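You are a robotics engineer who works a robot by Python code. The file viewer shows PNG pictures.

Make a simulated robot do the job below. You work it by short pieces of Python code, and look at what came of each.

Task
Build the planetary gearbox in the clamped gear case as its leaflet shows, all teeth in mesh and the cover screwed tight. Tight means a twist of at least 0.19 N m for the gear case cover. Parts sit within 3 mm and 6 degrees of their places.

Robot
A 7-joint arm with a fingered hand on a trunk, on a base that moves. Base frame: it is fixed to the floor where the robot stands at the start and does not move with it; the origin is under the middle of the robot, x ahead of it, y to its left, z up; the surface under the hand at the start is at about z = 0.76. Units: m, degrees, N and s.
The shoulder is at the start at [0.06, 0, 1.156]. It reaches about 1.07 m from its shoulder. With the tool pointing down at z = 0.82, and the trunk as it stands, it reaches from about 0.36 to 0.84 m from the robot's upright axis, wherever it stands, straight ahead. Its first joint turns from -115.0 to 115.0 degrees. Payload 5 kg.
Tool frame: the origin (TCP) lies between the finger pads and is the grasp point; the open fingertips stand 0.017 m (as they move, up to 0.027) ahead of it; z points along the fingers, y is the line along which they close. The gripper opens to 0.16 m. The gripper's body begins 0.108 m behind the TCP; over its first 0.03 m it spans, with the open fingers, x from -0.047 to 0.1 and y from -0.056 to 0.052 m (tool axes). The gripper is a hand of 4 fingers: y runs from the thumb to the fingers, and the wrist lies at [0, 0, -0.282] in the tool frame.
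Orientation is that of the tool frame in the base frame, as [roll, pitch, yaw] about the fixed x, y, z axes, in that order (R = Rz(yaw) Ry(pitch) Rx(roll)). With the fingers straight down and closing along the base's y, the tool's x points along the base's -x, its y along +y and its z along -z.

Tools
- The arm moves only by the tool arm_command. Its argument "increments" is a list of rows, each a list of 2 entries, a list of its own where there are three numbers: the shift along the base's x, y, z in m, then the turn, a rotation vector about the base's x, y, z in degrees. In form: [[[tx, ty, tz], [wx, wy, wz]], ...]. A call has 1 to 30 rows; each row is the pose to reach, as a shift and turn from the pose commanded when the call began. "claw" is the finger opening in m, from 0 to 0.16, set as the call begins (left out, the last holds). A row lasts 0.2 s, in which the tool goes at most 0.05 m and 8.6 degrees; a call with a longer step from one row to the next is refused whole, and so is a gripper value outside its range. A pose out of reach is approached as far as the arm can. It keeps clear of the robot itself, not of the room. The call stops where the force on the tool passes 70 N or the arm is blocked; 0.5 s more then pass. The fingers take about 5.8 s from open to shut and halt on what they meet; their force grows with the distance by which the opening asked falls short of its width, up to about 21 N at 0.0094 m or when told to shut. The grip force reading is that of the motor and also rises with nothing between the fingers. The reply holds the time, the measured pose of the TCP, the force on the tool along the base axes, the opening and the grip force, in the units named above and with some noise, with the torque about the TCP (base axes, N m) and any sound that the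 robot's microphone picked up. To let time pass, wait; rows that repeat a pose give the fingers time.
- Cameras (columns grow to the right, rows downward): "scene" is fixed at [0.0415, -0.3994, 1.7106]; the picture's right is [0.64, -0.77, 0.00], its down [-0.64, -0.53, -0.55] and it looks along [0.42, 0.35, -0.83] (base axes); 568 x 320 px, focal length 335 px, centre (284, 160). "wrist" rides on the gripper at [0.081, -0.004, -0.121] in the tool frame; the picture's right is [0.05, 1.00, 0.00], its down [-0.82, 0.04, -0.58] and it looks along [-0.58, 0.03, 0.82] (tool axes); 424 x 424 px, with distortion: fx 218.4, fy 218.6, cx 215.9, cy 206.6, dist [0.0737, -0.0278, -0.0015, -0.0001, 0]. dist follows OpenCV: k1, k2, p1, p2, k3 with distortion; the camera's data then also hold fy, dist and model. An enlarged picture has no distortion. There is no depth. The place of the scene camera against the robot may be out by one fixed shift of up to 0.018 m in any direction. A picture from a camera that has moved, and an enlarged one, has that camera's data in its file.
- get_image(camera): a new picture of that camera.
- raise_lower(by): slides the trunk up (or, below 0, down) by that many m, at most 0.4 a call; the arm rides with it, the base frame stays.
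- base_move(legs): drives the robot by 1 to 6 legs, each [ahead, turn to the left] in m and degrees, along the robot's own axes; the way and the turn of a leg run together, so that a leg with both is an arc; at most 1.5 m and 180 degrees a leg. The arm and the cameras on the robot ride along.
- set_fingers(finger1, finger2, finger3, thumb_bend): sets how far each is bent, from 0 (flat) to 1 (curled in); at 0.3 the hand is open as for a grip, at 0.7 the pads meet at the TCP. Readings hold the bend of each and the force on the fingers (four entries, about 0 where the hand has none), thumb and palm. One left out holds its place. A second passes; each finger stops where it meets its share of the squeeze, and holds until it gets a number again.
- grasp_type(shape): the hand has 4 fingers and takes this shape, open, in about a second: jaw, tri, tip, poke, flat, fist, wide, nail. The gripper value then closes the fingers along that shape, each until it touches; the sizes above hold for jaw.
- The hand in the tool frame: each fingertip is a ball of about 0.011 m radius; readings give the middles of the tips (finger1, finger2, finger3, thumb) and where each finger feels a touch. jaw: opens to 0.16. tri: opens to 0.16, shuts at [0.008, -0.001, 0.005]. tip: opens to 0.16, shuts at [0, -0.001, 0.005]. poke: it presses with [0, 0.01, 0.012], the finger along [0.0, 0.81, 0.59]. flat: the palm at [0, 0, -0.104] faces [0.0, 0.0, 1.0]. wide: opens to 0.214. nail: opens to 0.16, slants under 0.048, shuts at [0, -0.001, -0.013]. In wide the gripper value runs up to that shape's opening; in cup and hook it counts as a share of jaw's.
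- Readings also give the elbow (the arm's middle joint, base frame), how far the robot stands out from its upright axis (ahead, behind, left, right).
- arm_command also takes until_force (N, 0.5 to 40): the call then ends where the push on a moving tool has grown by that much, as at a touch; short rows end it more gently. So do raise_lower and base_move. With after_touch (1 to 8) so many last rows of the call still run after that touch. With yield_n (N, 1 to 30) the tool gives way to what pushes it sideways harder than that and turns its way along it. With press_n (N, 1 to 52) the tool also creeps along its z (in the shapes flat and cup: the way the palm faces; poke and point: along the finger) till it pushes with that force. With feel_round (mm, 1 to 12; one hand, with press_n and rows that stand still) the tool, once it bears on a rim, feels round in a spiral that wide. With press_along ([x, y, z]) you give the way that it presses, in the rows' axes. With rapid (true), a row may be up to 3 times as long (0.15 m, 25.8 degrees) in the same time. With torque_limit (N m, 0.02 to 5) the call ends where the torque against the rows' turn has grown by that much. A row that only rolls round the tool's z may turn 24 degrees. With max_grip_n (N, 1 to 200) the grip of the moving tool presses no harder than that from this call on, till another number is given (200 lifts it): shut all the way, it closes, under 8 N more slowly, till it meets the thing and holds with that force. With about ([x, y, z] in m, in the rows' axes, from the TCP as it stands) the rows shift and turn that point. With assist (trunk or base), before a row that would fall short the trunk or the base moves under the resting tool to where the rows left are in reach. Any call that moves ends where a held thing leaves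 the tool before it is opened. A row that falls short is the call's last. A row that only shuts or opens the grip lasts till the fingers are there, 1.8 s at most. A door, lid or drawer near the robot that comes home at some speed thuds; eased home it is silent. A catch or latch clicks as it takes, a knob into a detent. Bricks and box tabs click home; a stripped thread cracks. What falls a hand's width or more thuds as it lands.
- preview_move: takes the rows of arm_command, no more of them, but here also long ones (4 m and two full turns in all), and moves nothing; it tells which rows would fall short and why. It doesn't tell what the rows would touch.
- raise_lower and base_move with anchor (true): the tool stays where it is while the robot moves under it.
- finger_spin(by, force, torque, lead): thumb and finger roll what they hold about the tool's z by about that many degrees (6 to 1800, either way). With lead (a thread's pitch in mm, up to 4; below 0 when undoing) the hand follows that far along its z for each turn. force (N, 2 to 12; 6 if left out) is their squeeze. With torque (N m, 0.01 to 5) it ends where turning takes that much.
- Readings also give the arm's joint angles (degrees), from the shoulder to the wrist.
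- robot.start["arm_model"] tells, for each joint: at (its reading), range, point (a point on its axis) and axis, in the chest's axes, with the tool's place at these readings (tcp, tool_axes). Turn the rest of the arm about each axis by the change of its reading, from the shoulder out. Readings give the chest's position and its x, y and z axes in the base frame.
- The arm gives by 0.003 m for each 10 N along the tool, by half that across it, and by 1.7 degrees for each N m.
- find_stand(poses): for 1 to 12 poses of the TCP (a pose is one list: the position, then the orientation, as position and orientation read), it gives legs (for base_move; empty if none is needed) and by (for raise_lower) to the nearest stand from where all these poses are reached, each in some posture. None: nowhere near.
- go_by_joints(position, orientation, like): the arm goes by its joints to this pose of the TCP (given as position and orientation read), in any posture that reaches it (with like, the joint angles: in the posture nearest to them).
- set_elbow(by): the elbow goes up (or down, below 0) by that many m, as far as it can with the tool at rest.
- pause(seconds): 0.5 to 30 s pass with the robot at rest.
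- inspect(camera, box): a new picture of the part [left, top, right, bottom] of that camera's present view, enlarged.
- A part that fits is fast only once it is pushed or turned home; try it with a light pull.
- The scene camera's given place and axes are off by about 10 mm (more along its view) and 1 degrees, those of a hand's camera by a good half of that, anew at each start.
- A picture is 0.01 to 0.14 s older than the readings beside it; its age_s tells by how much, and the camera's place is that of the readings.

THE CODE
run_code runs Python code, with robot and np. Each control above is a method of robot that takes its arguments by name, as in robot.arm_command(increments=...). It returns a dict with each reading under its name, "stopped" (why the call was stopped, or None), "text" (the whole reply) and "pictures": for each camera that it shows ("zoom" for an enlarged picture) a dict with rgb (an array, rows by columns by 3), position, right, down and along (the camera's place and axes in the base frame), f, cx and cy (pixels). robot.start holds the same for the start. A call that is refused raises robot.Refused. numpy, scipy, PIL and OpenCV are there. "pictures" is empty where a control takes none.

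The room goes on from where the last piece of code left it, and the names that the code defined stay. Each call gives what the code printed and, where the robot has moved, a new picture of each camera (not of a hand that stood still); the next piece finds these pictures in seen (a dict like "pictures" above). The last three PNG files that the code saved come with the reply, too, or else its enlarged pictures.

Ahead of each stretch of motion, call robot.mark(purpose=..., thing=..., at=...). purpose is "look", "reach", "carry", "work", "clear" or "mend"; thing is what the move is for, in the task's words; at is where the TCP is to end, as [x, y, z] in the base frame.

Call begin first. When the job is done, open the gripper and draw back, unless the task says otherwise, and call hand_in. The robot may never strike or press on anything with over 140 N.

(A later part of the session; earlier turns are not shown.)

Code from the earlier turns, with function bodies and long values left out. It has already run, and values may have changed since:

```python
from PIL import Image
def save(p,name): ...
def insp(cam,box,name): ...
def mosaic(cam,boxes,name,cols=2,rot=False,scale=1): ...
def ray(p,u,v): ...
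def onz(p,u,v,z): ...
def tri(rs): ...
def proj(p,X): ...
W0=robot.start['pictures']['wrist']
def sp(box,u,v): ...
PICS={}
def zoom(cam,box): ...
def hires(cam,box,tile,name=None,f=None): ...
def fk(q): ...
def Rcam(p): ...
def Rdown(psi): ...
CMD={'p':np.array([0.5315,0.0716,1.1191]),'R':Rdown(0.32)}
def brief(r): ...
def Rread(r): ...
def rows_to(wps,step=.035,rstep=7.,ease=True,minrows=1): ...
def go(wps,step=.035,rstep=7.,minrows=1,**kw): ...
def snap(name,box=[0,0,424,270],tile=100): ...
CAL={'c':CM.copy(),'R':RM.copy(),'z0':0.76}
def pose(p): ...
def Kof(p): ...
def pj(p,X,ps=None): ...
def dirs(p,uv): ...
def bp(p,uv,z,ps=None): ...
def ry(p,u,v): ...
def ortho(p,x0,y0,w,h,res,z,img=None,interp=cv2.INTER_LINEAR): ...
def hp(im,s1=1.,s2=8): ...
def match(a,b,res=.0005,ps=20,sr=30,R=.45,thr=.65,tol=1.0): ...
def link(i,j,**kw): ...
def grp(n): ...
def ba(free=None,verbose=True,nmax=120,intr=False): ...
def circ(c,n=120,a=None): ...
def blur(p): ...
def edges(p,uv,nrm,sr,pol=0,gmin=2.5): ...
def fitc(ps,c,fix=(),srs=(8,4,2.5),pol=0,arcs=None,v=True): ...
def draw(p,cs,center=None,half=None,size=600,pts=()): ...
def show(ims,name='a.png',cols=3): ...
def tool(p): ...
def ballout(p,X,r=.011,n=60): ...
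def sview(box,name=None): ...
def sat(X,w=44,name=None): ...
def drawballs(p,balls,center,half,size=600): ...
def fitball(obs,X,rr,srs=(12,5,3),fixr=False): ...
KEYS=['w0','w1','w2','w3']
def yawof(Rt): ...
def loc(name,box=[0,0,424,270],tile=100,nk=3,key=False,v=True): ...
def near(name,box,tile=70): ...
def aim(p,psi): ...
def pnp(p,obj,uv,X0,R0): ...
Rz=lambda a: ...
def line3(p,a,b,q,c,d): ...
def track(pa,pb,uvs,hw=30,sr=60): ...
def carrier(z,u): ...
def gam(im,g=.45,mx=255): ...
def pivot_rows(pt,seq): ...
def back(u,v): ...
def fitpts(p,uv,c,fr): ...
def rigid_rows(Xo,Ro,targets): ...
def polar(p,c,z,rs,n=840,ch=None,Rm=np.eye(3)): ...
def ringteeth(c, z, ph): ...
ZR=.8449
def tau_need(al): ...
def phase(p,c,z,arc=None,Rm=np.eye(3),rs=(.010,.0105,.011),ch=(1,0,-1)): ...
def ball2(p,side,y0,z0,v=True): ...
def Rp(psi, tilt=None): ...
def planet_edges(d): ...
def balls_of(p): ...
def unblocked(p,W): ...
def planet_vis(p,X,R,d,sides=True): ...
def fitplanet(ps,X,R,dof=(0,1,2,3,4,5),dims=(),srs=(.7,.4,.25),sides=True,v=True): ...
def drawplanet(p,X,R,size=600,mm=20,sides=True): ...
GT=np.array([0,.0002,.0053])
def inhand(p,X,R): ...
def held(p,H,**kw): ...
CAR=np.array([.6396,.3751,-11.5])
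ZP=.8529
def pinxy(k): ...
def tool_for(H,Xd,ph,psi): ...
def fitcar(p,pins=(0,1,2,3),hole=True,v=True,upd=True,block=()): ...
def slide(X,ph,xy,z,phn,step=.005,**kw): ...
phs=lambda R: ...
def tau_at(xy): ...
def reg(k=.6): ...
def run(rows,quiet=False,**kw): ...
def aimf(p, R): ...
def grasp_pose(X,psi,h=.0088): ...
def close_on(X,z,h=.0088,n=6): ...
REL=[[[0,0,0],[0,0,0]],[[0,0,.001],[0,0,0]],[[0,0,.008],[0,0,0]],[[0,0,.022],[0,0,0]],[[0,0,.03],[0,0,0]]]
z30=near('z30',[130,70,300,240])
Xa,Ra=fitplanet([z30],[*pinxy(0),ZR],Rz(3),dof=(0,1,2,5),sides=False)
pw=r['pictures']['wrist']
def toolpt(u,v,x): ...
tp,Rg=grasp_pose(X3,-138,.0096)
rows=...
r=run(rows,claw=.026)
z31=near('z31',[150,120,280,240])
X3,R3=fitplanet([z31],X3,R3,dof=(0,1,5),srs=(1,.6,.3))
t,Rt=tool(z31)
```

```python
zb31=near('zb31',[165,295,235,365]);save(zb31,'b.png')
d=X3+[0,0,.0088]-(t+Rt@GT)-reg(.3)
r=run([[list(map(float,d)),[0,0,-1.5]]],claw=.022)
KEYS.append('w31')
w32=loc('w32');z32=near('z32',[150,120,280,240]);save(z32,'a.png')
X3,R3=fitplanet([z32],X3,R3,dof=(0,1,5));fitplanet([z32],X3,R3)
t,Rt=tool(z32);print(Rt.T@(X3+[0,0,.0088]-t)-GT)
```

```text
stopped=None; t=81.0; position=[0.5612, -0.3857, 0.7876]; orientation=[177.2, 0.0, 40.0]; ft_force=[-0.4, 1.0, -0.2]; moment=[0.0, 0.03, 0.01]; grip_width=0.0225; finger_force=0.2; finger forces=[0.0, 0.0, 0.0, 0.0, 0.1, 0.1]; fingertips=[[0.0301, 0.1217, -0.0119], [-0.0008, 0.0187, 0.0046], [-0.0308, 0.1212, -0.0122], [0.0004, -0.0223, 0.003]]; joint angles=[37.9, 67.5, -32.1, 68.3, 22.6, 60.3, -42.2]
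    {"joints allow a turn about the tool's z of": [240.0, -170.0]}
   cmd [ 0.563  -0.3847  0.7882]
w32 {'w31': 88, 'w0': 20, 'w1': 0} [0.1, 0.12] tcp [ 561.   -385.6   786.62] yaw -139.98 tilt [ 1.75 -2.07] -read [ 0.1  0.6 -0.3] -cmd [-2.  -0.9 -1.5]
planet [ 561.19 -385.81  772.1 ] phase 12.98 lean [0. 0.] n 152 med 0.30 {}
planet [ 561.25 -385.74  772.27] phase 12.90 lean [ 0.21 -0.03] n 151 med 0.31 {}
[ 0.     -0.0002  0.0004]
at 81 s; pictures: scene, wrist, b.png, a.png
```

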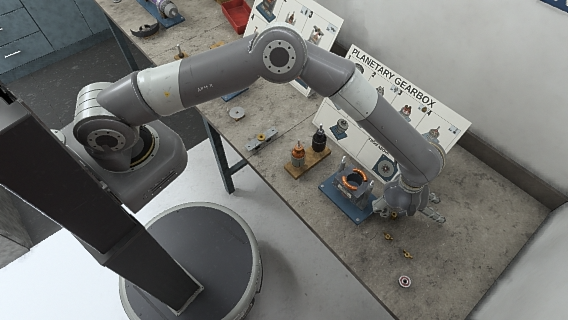

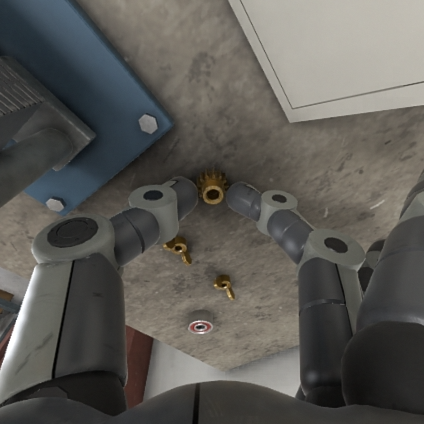

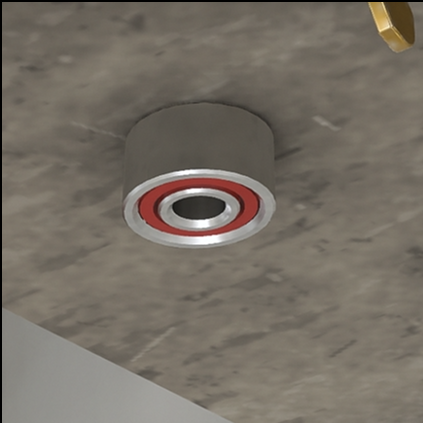

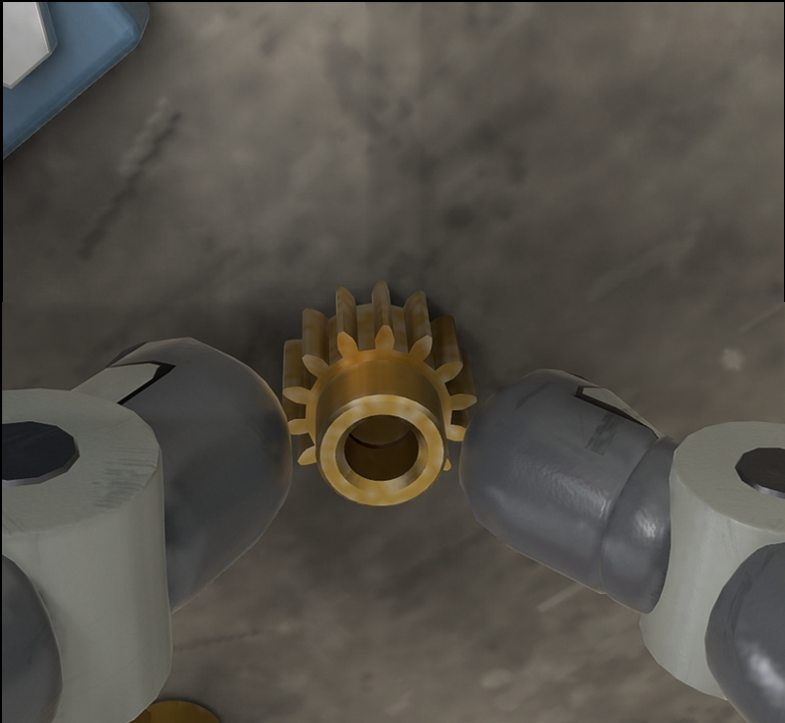

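```python
r=run([[[0,0,-.0006],[0,0,0]]]*2,claw=0,max_grip_n=6)
w33=loc('w33');z33=near('z33',[150,130,280,250]);save(z33,'b.png')
X,R=fitplanet([z33],X3,R3,dof=(0,1,2,5));H=inhand(z33,X,R);print(H[0])
ff=r['finger forces']
if min(ff[1],ff[4])>4 and abs(H[0][0])<.0012 and H[0][2]<.0147:
    tp,Rt=tool_for(H,[*pinxy(1),ZP+.012+.005],tau_at(pinxy(1)),-180);print(tp,yawof(Rt))
    p0=CMD['t']
    rows=rows_to([aimf(p0+[.001,-.003,.04],Rp(-139.5)),aimf(p0+[.001,-.005,.17],Rp(-139.5)),aimf([.565,-.345,.985],Rp(-142)),aimf([.59,.02,.985],Rp(-160)),aimf([.635,.34,.925],Rp(-174)),aimf(tp+[0,-.005,.018],Rt),aimf(tp,Rt)],step=.04)
    pv=robot.preview_move(increments=rows)['text'];print(len(rows),pv)
    if pv.startswith('every'):
        robot.mark(purpose='carry',thing='third planet gear',at=[float(tp[0]),float(tp[1]),.865])
        r=run(rows)
        w34=loc('w34');z34=near('z34',[130,120,300,270])
        X,R,H=held(z34,H,dof=(0,1,2,5));held(z34,H)
        save(z34,'a.png')
        print('off',(X[:2]-pinxy(1))*1e3,'need',tau_at(pinxy(1)))
```

```text
stopped=None; t=82.5; position=[0.5614, -0.3855, 0.7873]; orientation=[177.3, 0.0, 40.0]; ft_force=[0.3, -0.5, 0.9]; moment=[0.0, 0.0, 0.03]; grip_width=0.0106; finger_force=5.8; finger forces=[0.0, 5.5, 0.0, 0.0, 5.4, 0.0]; fingertips=[[0.0293, 0.1079, -0.0015], [-0.0004, 0.0153, 0.0064], [-0.0293, 0.11, -0.0032], [-0.0003, -0.018, 0.0036]]; joint angles=[37.9, 67.6, -32.0, 68.4, 22.6, 60.3, -42.2]
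    {'touch': [None, [0.0005, 0.0074, 0.0067], None, [0.0005, -0.008, 0.0053]], "joints allow a turn about the tool's z of": [240.0, -170.0]}
   cmd [ 0.563  -0.3847  0.7876]
w33 {'w31': 73, 'w0': 20, 'w1': 0} [0.11, 0.09] tcp [ 561.12 -385.4   786.18] yaw -139.97 tilt [ 1.73 -2.03] -read [ 0.1  0.6 -0.4] -cmd [-1.9 -0.7 -1.4]
planet [ 561.17 -385.38  772.62] phase 11.71 lean [0. 0.] n 93 med 0.37 {}
[ 0.     -0.0006  0.0135]
[0.6433 0.396  0.8835] -175.2599672891428
27 every row is in reach
fingertips at the last pose, as now bent (base frame): [[0.681, 0.29, 0.89], [0.645, 0.38, 0.878], [0.622, 0.284, 0.891], [0.642, 0.413, 0.878]]
stopped=None; t=88.4; position=[0.6434, 0.3968, 0.8816]; orientation=[177.3, -0.1, 4.3]; ft_force=[1.1, 0.3, -0.6]; moment=[0.04, 0.01, -0.02]; grip_width=0.0105; finger_force=5.8; finger forces=[0.1, 5.5, 0.1, 0.1, 5.3, 0.0]; fingertips=[[0.0304, 0.0943, 0.004], [-0.0004, 0.0153, 0.0064], [-0.0293, 0.1056, 0.0], [-0.0003, -0.018, 0.0036]]; joint angles=[-60.7, 46.0, -47.0, 106.4, 26.4, 55.5, 64.3]
    {'touch': [None, [0.0004, 0.0071, 0.0072], None, [-0.0006, -0.008, 0.0059]], "joints allow a turn about the tool's z of": [160.0, -300.0]}
   cmd [0.6441 0.3967 0.8834]
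w34 {'w11': 100, 'w18': 75, 'w13': 79} [0.08, 0.09, 0.08] tcp [643.48 396.63 881.47] yaw -175.69 tilt [ 0.12 -2.8 ] -read [ 0.3  0.1 -0.2] -cmd [-0.6 -0.  -1.9]
planet [643.58 396.45 867.87] phase 1.47 lean [0.09 0.14] n 92 med 0.41 {}
   in hand [ 0.11 -0.47 13.6 ] turned [ 0.   -0.01  0.24]
planet [643.54 396.49 867.74] phase 1.23 lean [-0.27 -0.11] n 90 med 0.31 {}
   in hand [ 0.07 -0.52 13.72] turned [0.22 0.37 0.25]
off [0.2821 0.4865] need 2.1366854448678367
at 88 s; pictures: scene, wrist, b.png, a.png
```

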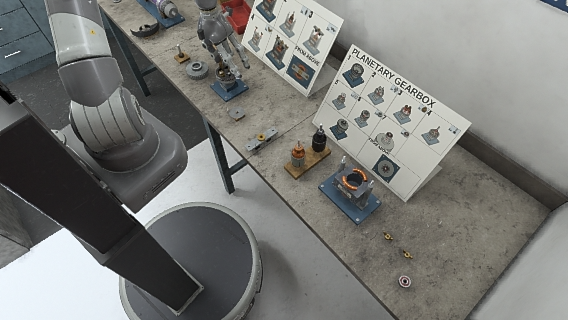

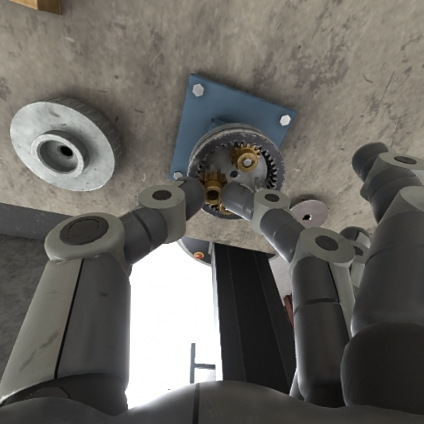

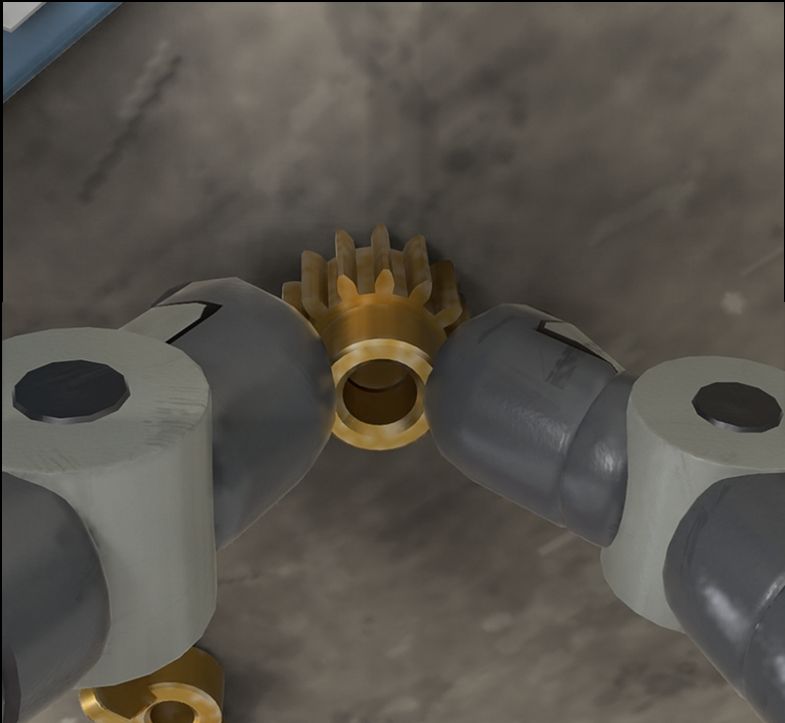

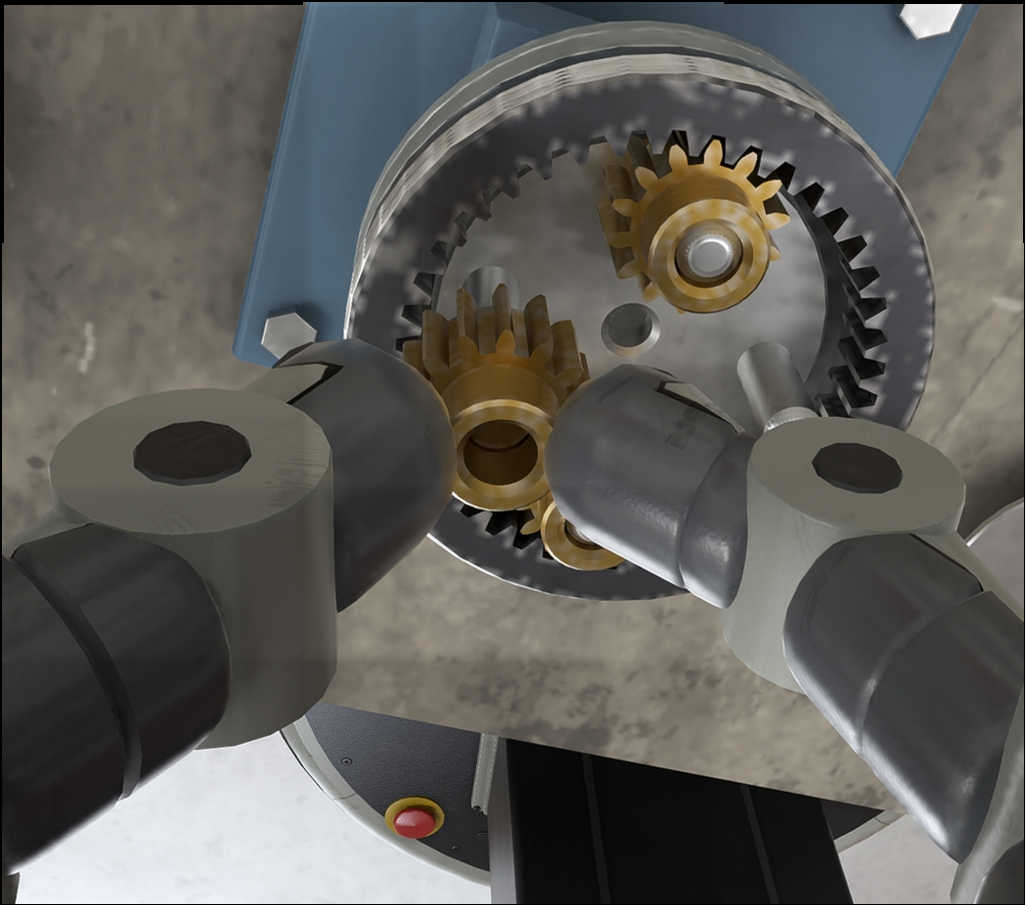

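```python
fitplanet([z34],Xa,Ra,dof=(0,1,5),sides=False);fitc([z34],[*CAR[:2],ZP-.02,.0043],fix=(2,),srs=(4,2))
EM=np.array([-.0008,-.0005,-.0006])
r=slide(X+reg(.5),phs(R),pinxy(1),ZR+.007,tau_at(pinxy(1)),step=.004,until_force=3)
w35=loc('w35');z35=near('z35',[130,120,300,270]);save(z35,'a.png')
X,R,H=held(z35,H,dof=(0,1,2,5),sides=False)
print('off',(X[:2]-pinxy(1))*1e3,'need',tau_at(X))
```

```text
planet [660.34 371.91 845.16] phase 0.79 lean [0. 0.] n 190 med 0.35 {}
circle [639.56 375.34 832.9    4.26] n 119 med 0.08
stopped=None; t=89.9; position=[0.6431, 0.3967, 0.8676]; orientation=[177.2, 0.0, 4.8]; ft_force=[0.2, 0.4, -0.3]; moment=[-0.01, 0.02, -0.02]; grip_width=0.0105; finger_force=6.3; finger forces=[0.1, 5.2, 0.0, 0.0, 5.9, 0.0]; fingertips=[[0.0304, 0.0943, 0.004], [-0.0004, 0.0153, 0.0064], [-0.0293, 0.1056, 0.0], [-0.0003, -0.018, 0.0036]]; joint angles=[-59.8, 47.2, -45.6, 106.6, 28.2, 53.6, 63.4]
    {'touch': [None, [-0.0001, 0.0065, 0.0061], None, [0.0004, -0.0072, 0.0062]], "joints allow a turn about the tool's z of": [150.0, -300.0]}
   cmd [0.6439 0.3964 0.8667]
w35 {'w11': 80, 'w18': 63, 'w2': 140} [0.08, 0.1, 0.08] tcp [643.03 395.75 866.97] yaw -175.17 tilt [ 0.25 -2.7 ] -read [ 0.9 -0.  -0.7] -cmd [-0.9 -0.7  0.2]
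planet [643.19 395.64 853.21] phase 2.03 lean [-0.02  0.04] n 91 med 0.47 {}
   in hand [ 0.14 -0.52 13.75] turned [ 0.    0.   -0.04]
off [-0.1152 -0.325 ] need 1.816676412638131
at 90 s; pictures: scene, wrist, a.png
```

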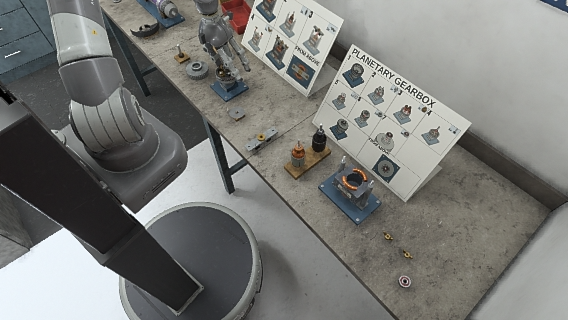

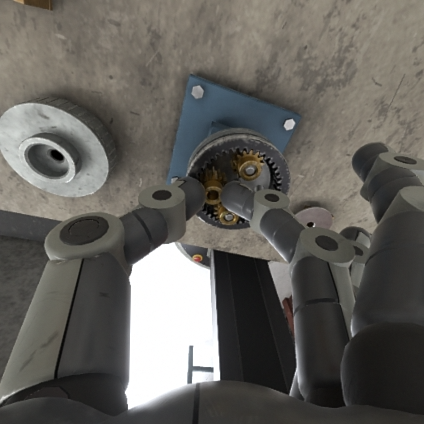

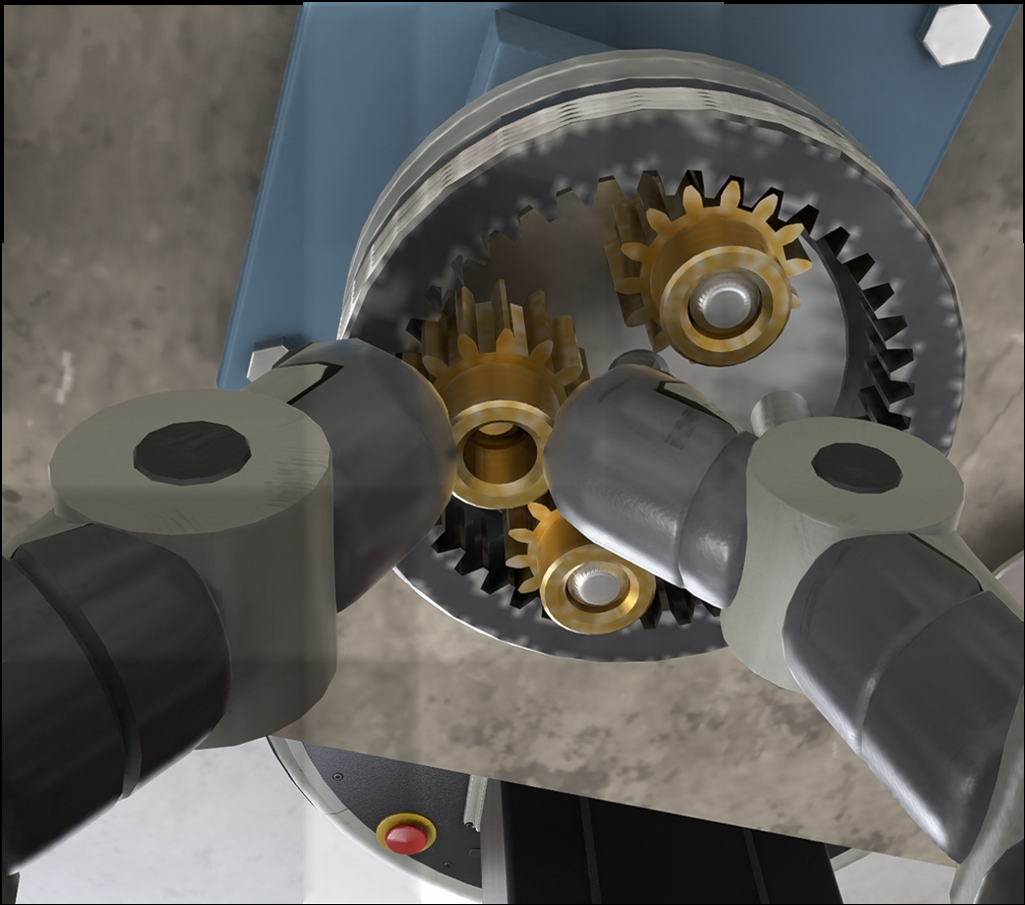

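```python
robot.mark(purpose='clear',thing='third planet gear',at=[0.643,0.396,0.897])
r=run(REL,claw=.021)
w36=loc('w36',box=[0,0,424,380]);z36=near('z36',[140,90,310,240]);save(z36,'a.png')
Xb,Rb=fitplanet([z36],[*pinxy(1),ZR],Rz(2),dof=(0,1,2,5),sides=False)
sall=hires('scene',[0,0,568,320],190);save(sall,'b.png')
ims=[ortho(PICS[n],.28,-.85,1350,450,.002,.76)[::-1,::-1] for n in('w0','w1','w2','w3')]
show(ims,'c.png',1)
```

```text
stopped=None; t=92.1; position=[0.6437, 0.3961, 0.8953]; orientation=[177.2, 0.0, 4.7]; ft_force=[-0.4, 0.0, -0.6]; moment=[-0.03, 0.0, -0.02]; grip_width=0.0196; finger_force=0.2; finger forces=[0.1, 0.0, 0.1, 0.0, 0.0, 0.1]; fingertips=[[0.0302, 0.125, -0.0138], [-0.0003, 0.0207, 0.0067], [-0.03, 0.1247, -0.0155], [-0.0006, -0.0229, 0.0045]]; joint angles=[-61.8, 45.3, -48.6, 106.4, 25.8, 57.0, 63.3]
    {"joints allow a turn about the tool's z of": [160.0, -300.0]}
   cmd [0.6439 0.3964 0.8967]
w36 {'w11': 130, 'w18': 103, 'w13': 95} [0.07, 0.06, 0.07] tcp [643.69 396.1  894.83] yaw -175.18 tilt [ 0.31 -2.68] -read [-0.2  0.3 -0.3] -cmd [-0.2 -0.3 -1.9]
planet [643.29 395.74 844.96] phase 0.27 lean [0. 0.] n 195 med 0.31 {}
at 92 s; pictures: scene, wrist, a.png, b.png, c.png
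```

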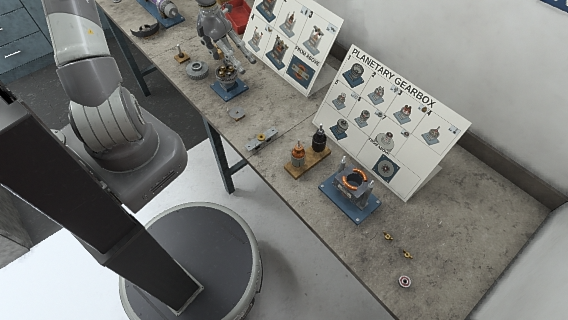

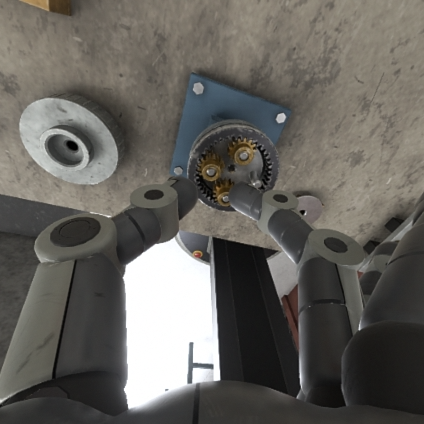

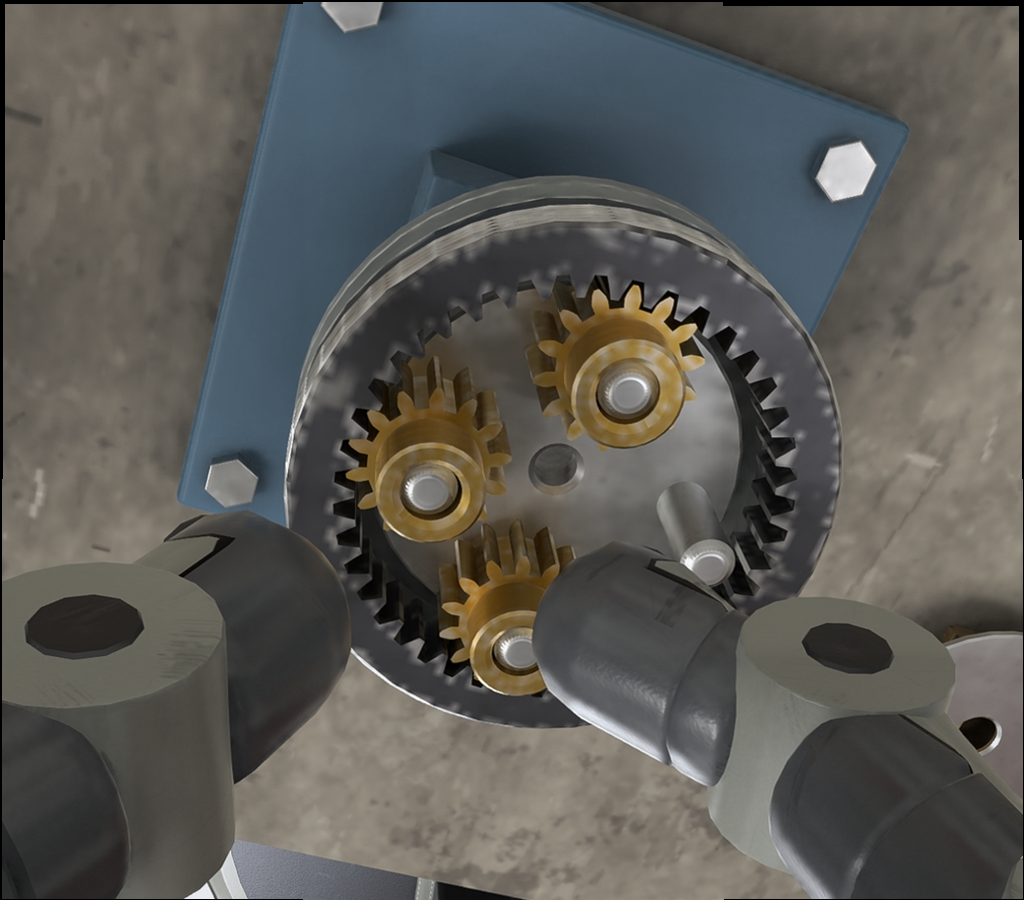

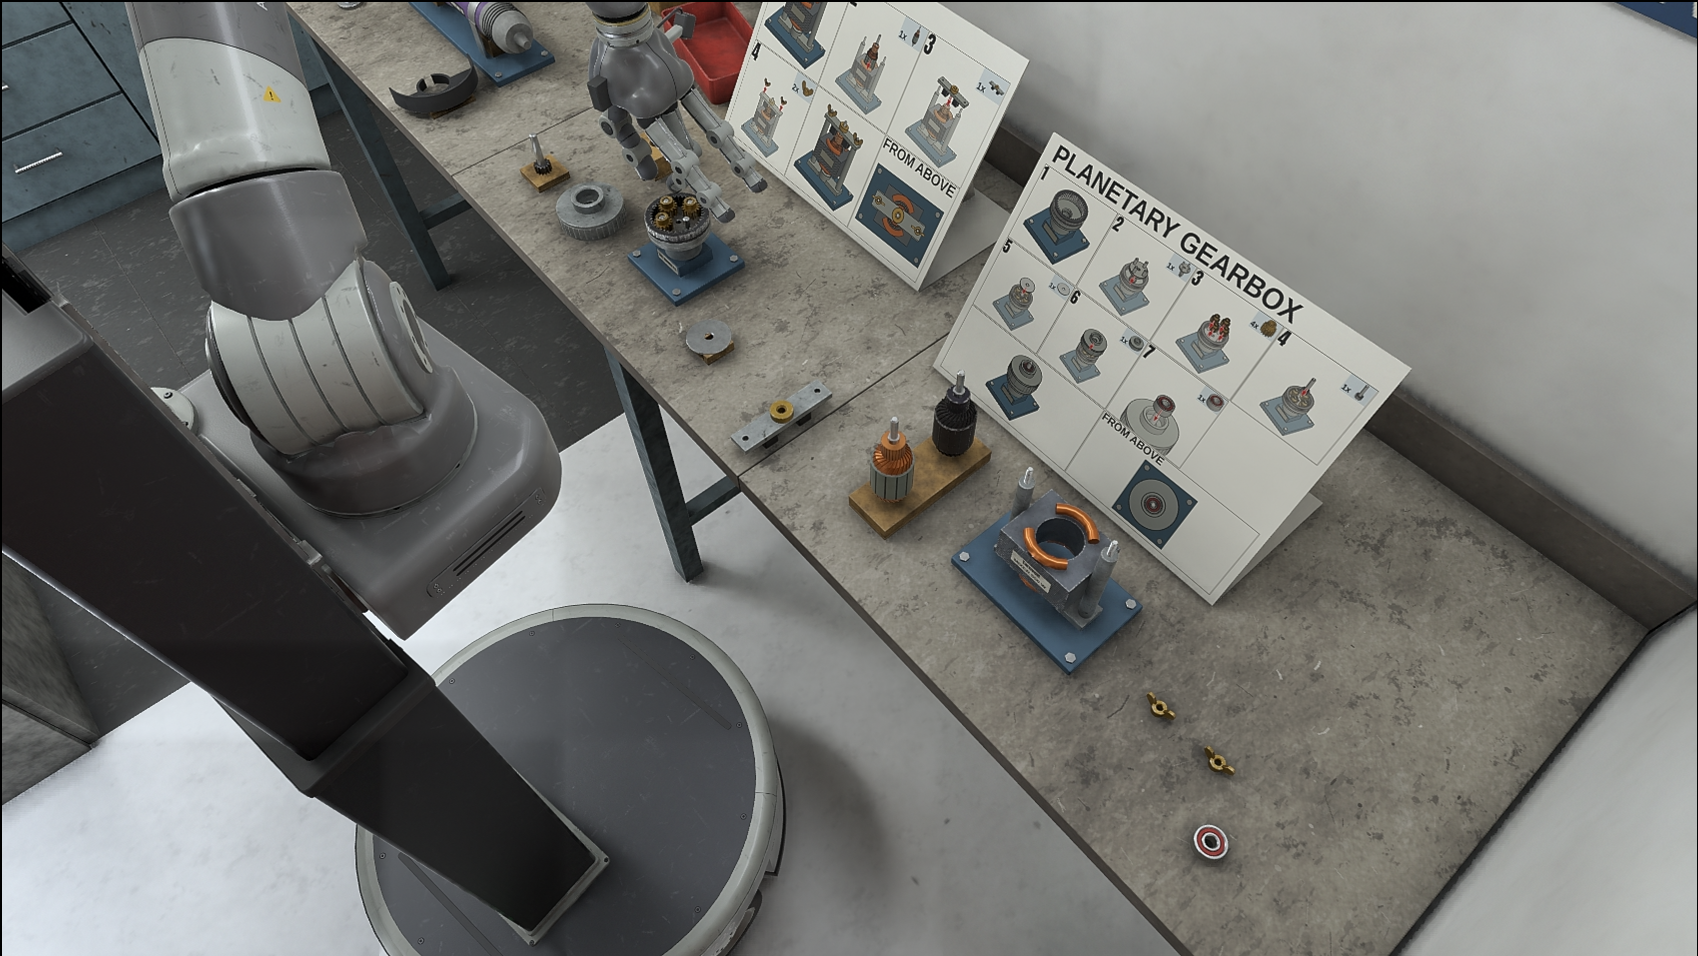

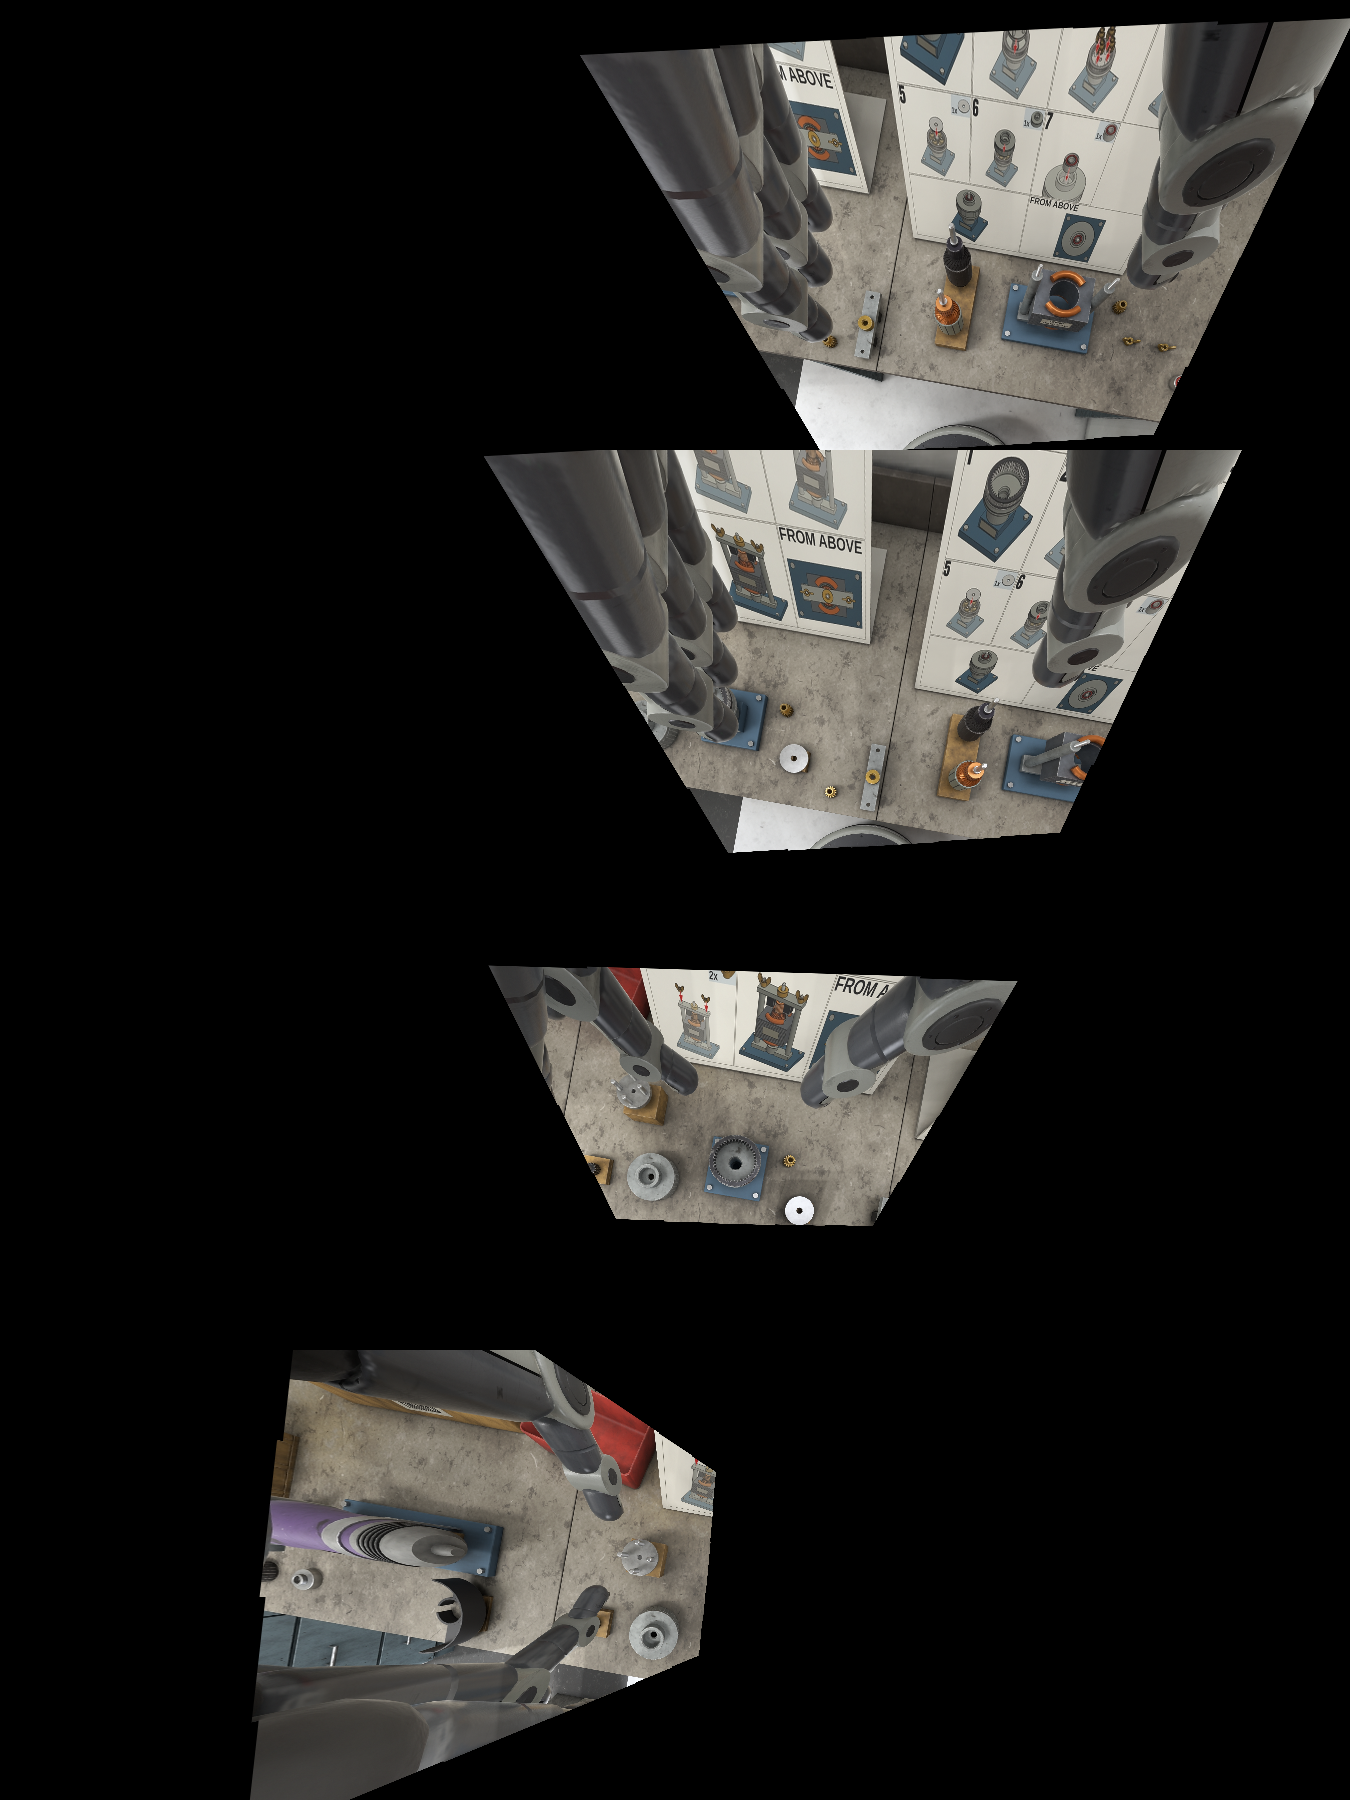

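```python
mosaic('scene',[[205,0,275,40],[295,60,365,100],[390,160,460,200],[325,155,395,195],[100,0,170,40],[150,0,220,40]],'a.png',2,False,1.4)
```

```text
at 92 s; pictures: a.png
```

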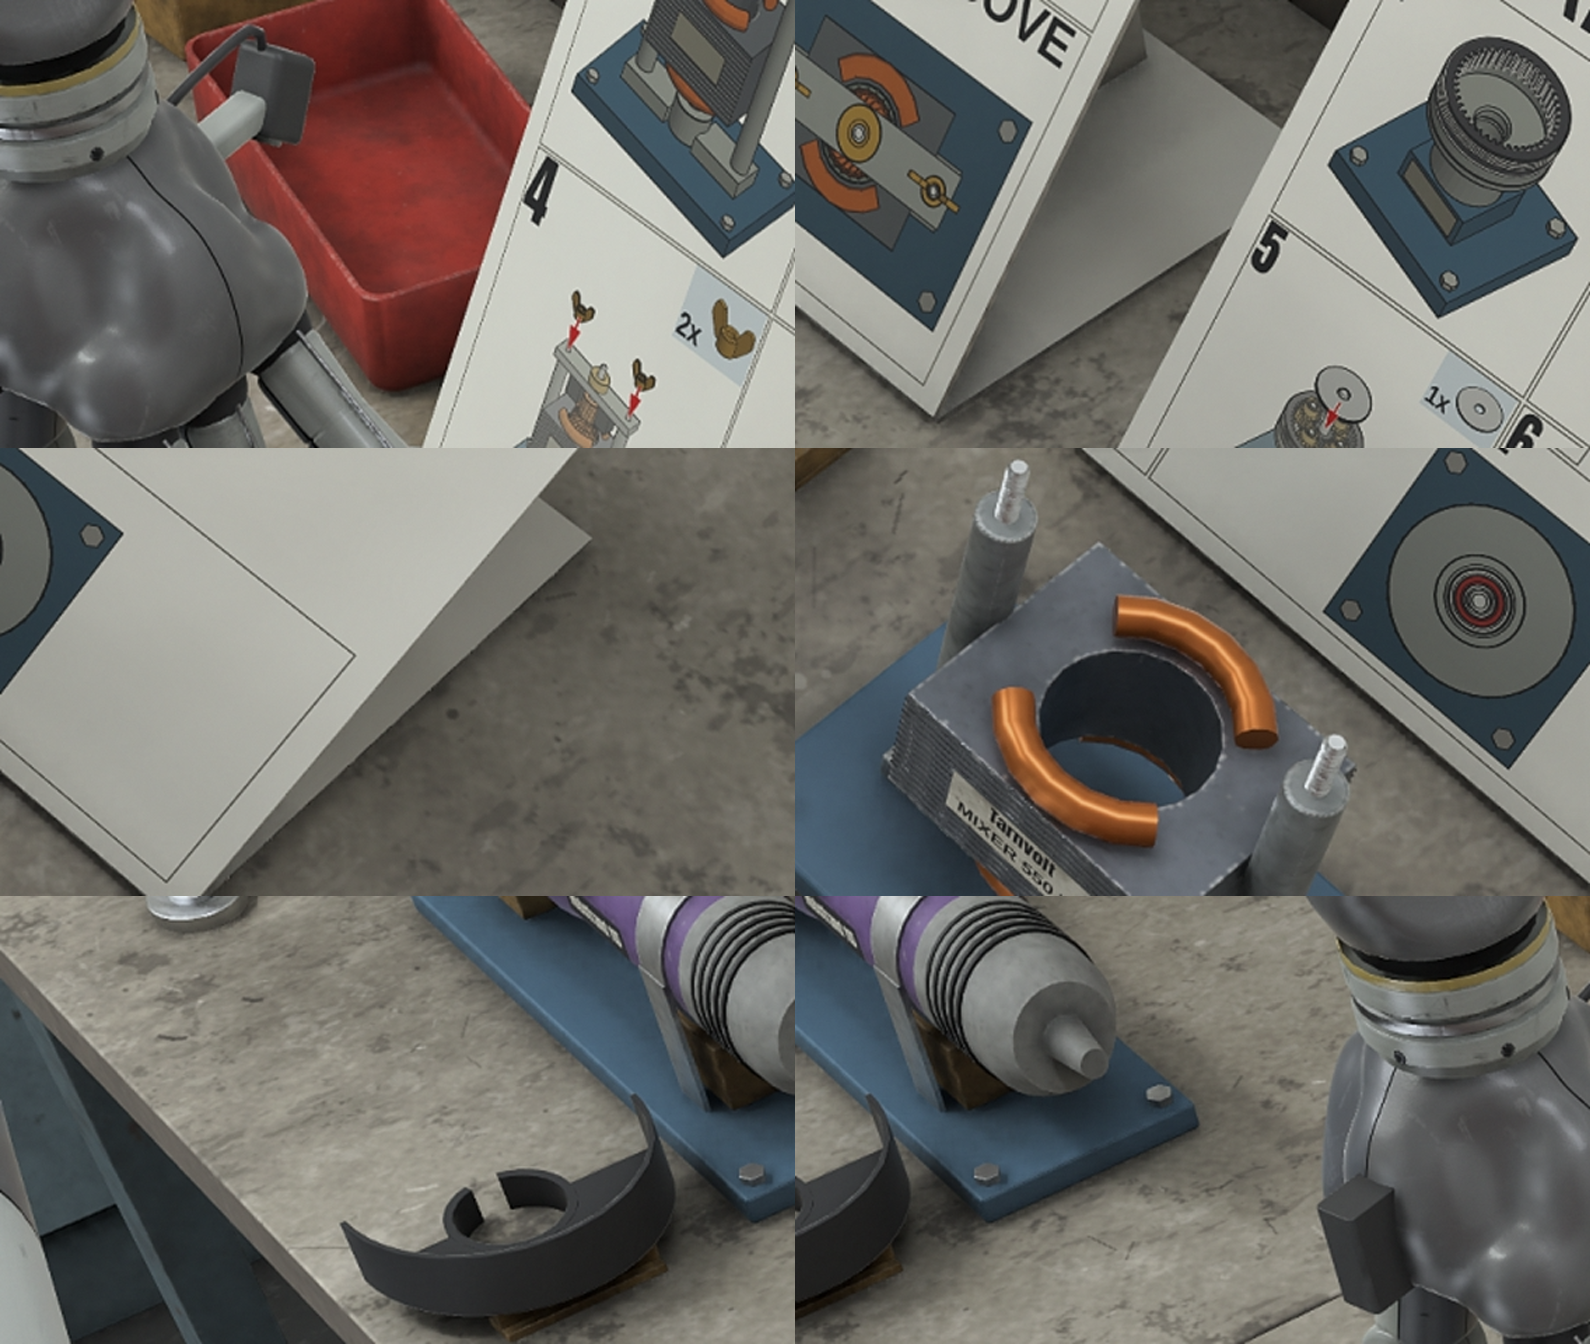

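```python
def rows_yaw(wps,step=.04,rstep=8.3):
    """waypoints (position, turn about z from now), for turns past 180"""
    X=np.array([[0,0,0,0]]+[[*(np.array(p)-EM-CMD['p']),a] for p,a in wps],float)
    L=np.r_[0,np.cumsum([max(np.linalg.norm(d[:3])/step,abs(d[3])/rstep) for d in np.diff(X,axis=0)])]
    n=int(np.ceil(L[-1]))+2;v=np.ones(n);v[0]=v[-1]=.33;v[1]=v[-2]=.7;s=np.cumsum(v)/v.sum()*L[-1]
    Y=np.stack([np.interp(s,L,X[:,i]) for i in range(4)],1)
    return [[list(map(float,y[:3])),[0,0,float(y[3])]] for y in Y]
rows=rows_yaw([([.62,.44,.98],50),([.50,.75,1.12],230)])
pv=robot.preview_move(increments=rows)['text'];print(len(rows),pv)
if pv.startswith('every'):
    robot.mark(purpose='look',thing='fourth planet gear',at=[.50,.75,1.12])
    r=run(rows,claw=.026)
    w37=loc('w37',box=[0,0,424,390]);Image.fromarray(w37['rgb'][::-1,::-1]).save('a.png')
```

```text
30 every row is in reach
fingertips at the last pose, as now bent (base frame): [[0.381, 0.796, 1.141], [0.483, 0.762, 1.115], [0.416, 0.845, 1.141], [0.519, 0.736, 1.115]]
stopped=None; t=98.4; position=[0.5002, 0.7499, 1.119]; orientation=[177.3, -0.1, -125.0]; ft_force=[-0.4, 1.0, -0.4]; moment=[-0.01, -0.02, -0.04]; grip_width=0.025; finger_force=0.1; finger forces=[0.0, 0.1, 0.1, 0.0, 0.1, 0.0]; fingertips=[[0.0302, 0.125, -0.0138], [0.0009, 0.0245, 0.0068], [-0.03, 0.1247, -0.0155], [0.0005, -0.0265, 0.005]]; joint angles=[-55.8, 36.9, 2.8, 64.7, -27.0, 93.7, -114.8]
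    {"joints allow a turn about the tool's z of": [360.0, -60.0]}
   cmd [0.5008 0.7505 1.1206]
w37 {'w3': 176, 'w10': 75, 'w6': 121} [0.05, 0.08, 0.07] tcp [ 499.72  748.96 1119.44] yaw 54.97 tilt [-2.17  1.45] -read [-0.  -0.3 -0.2] -cmd [-1.1 -1.5 -1.2]
at 98 s; pictures: scene, wrist, a.png
```

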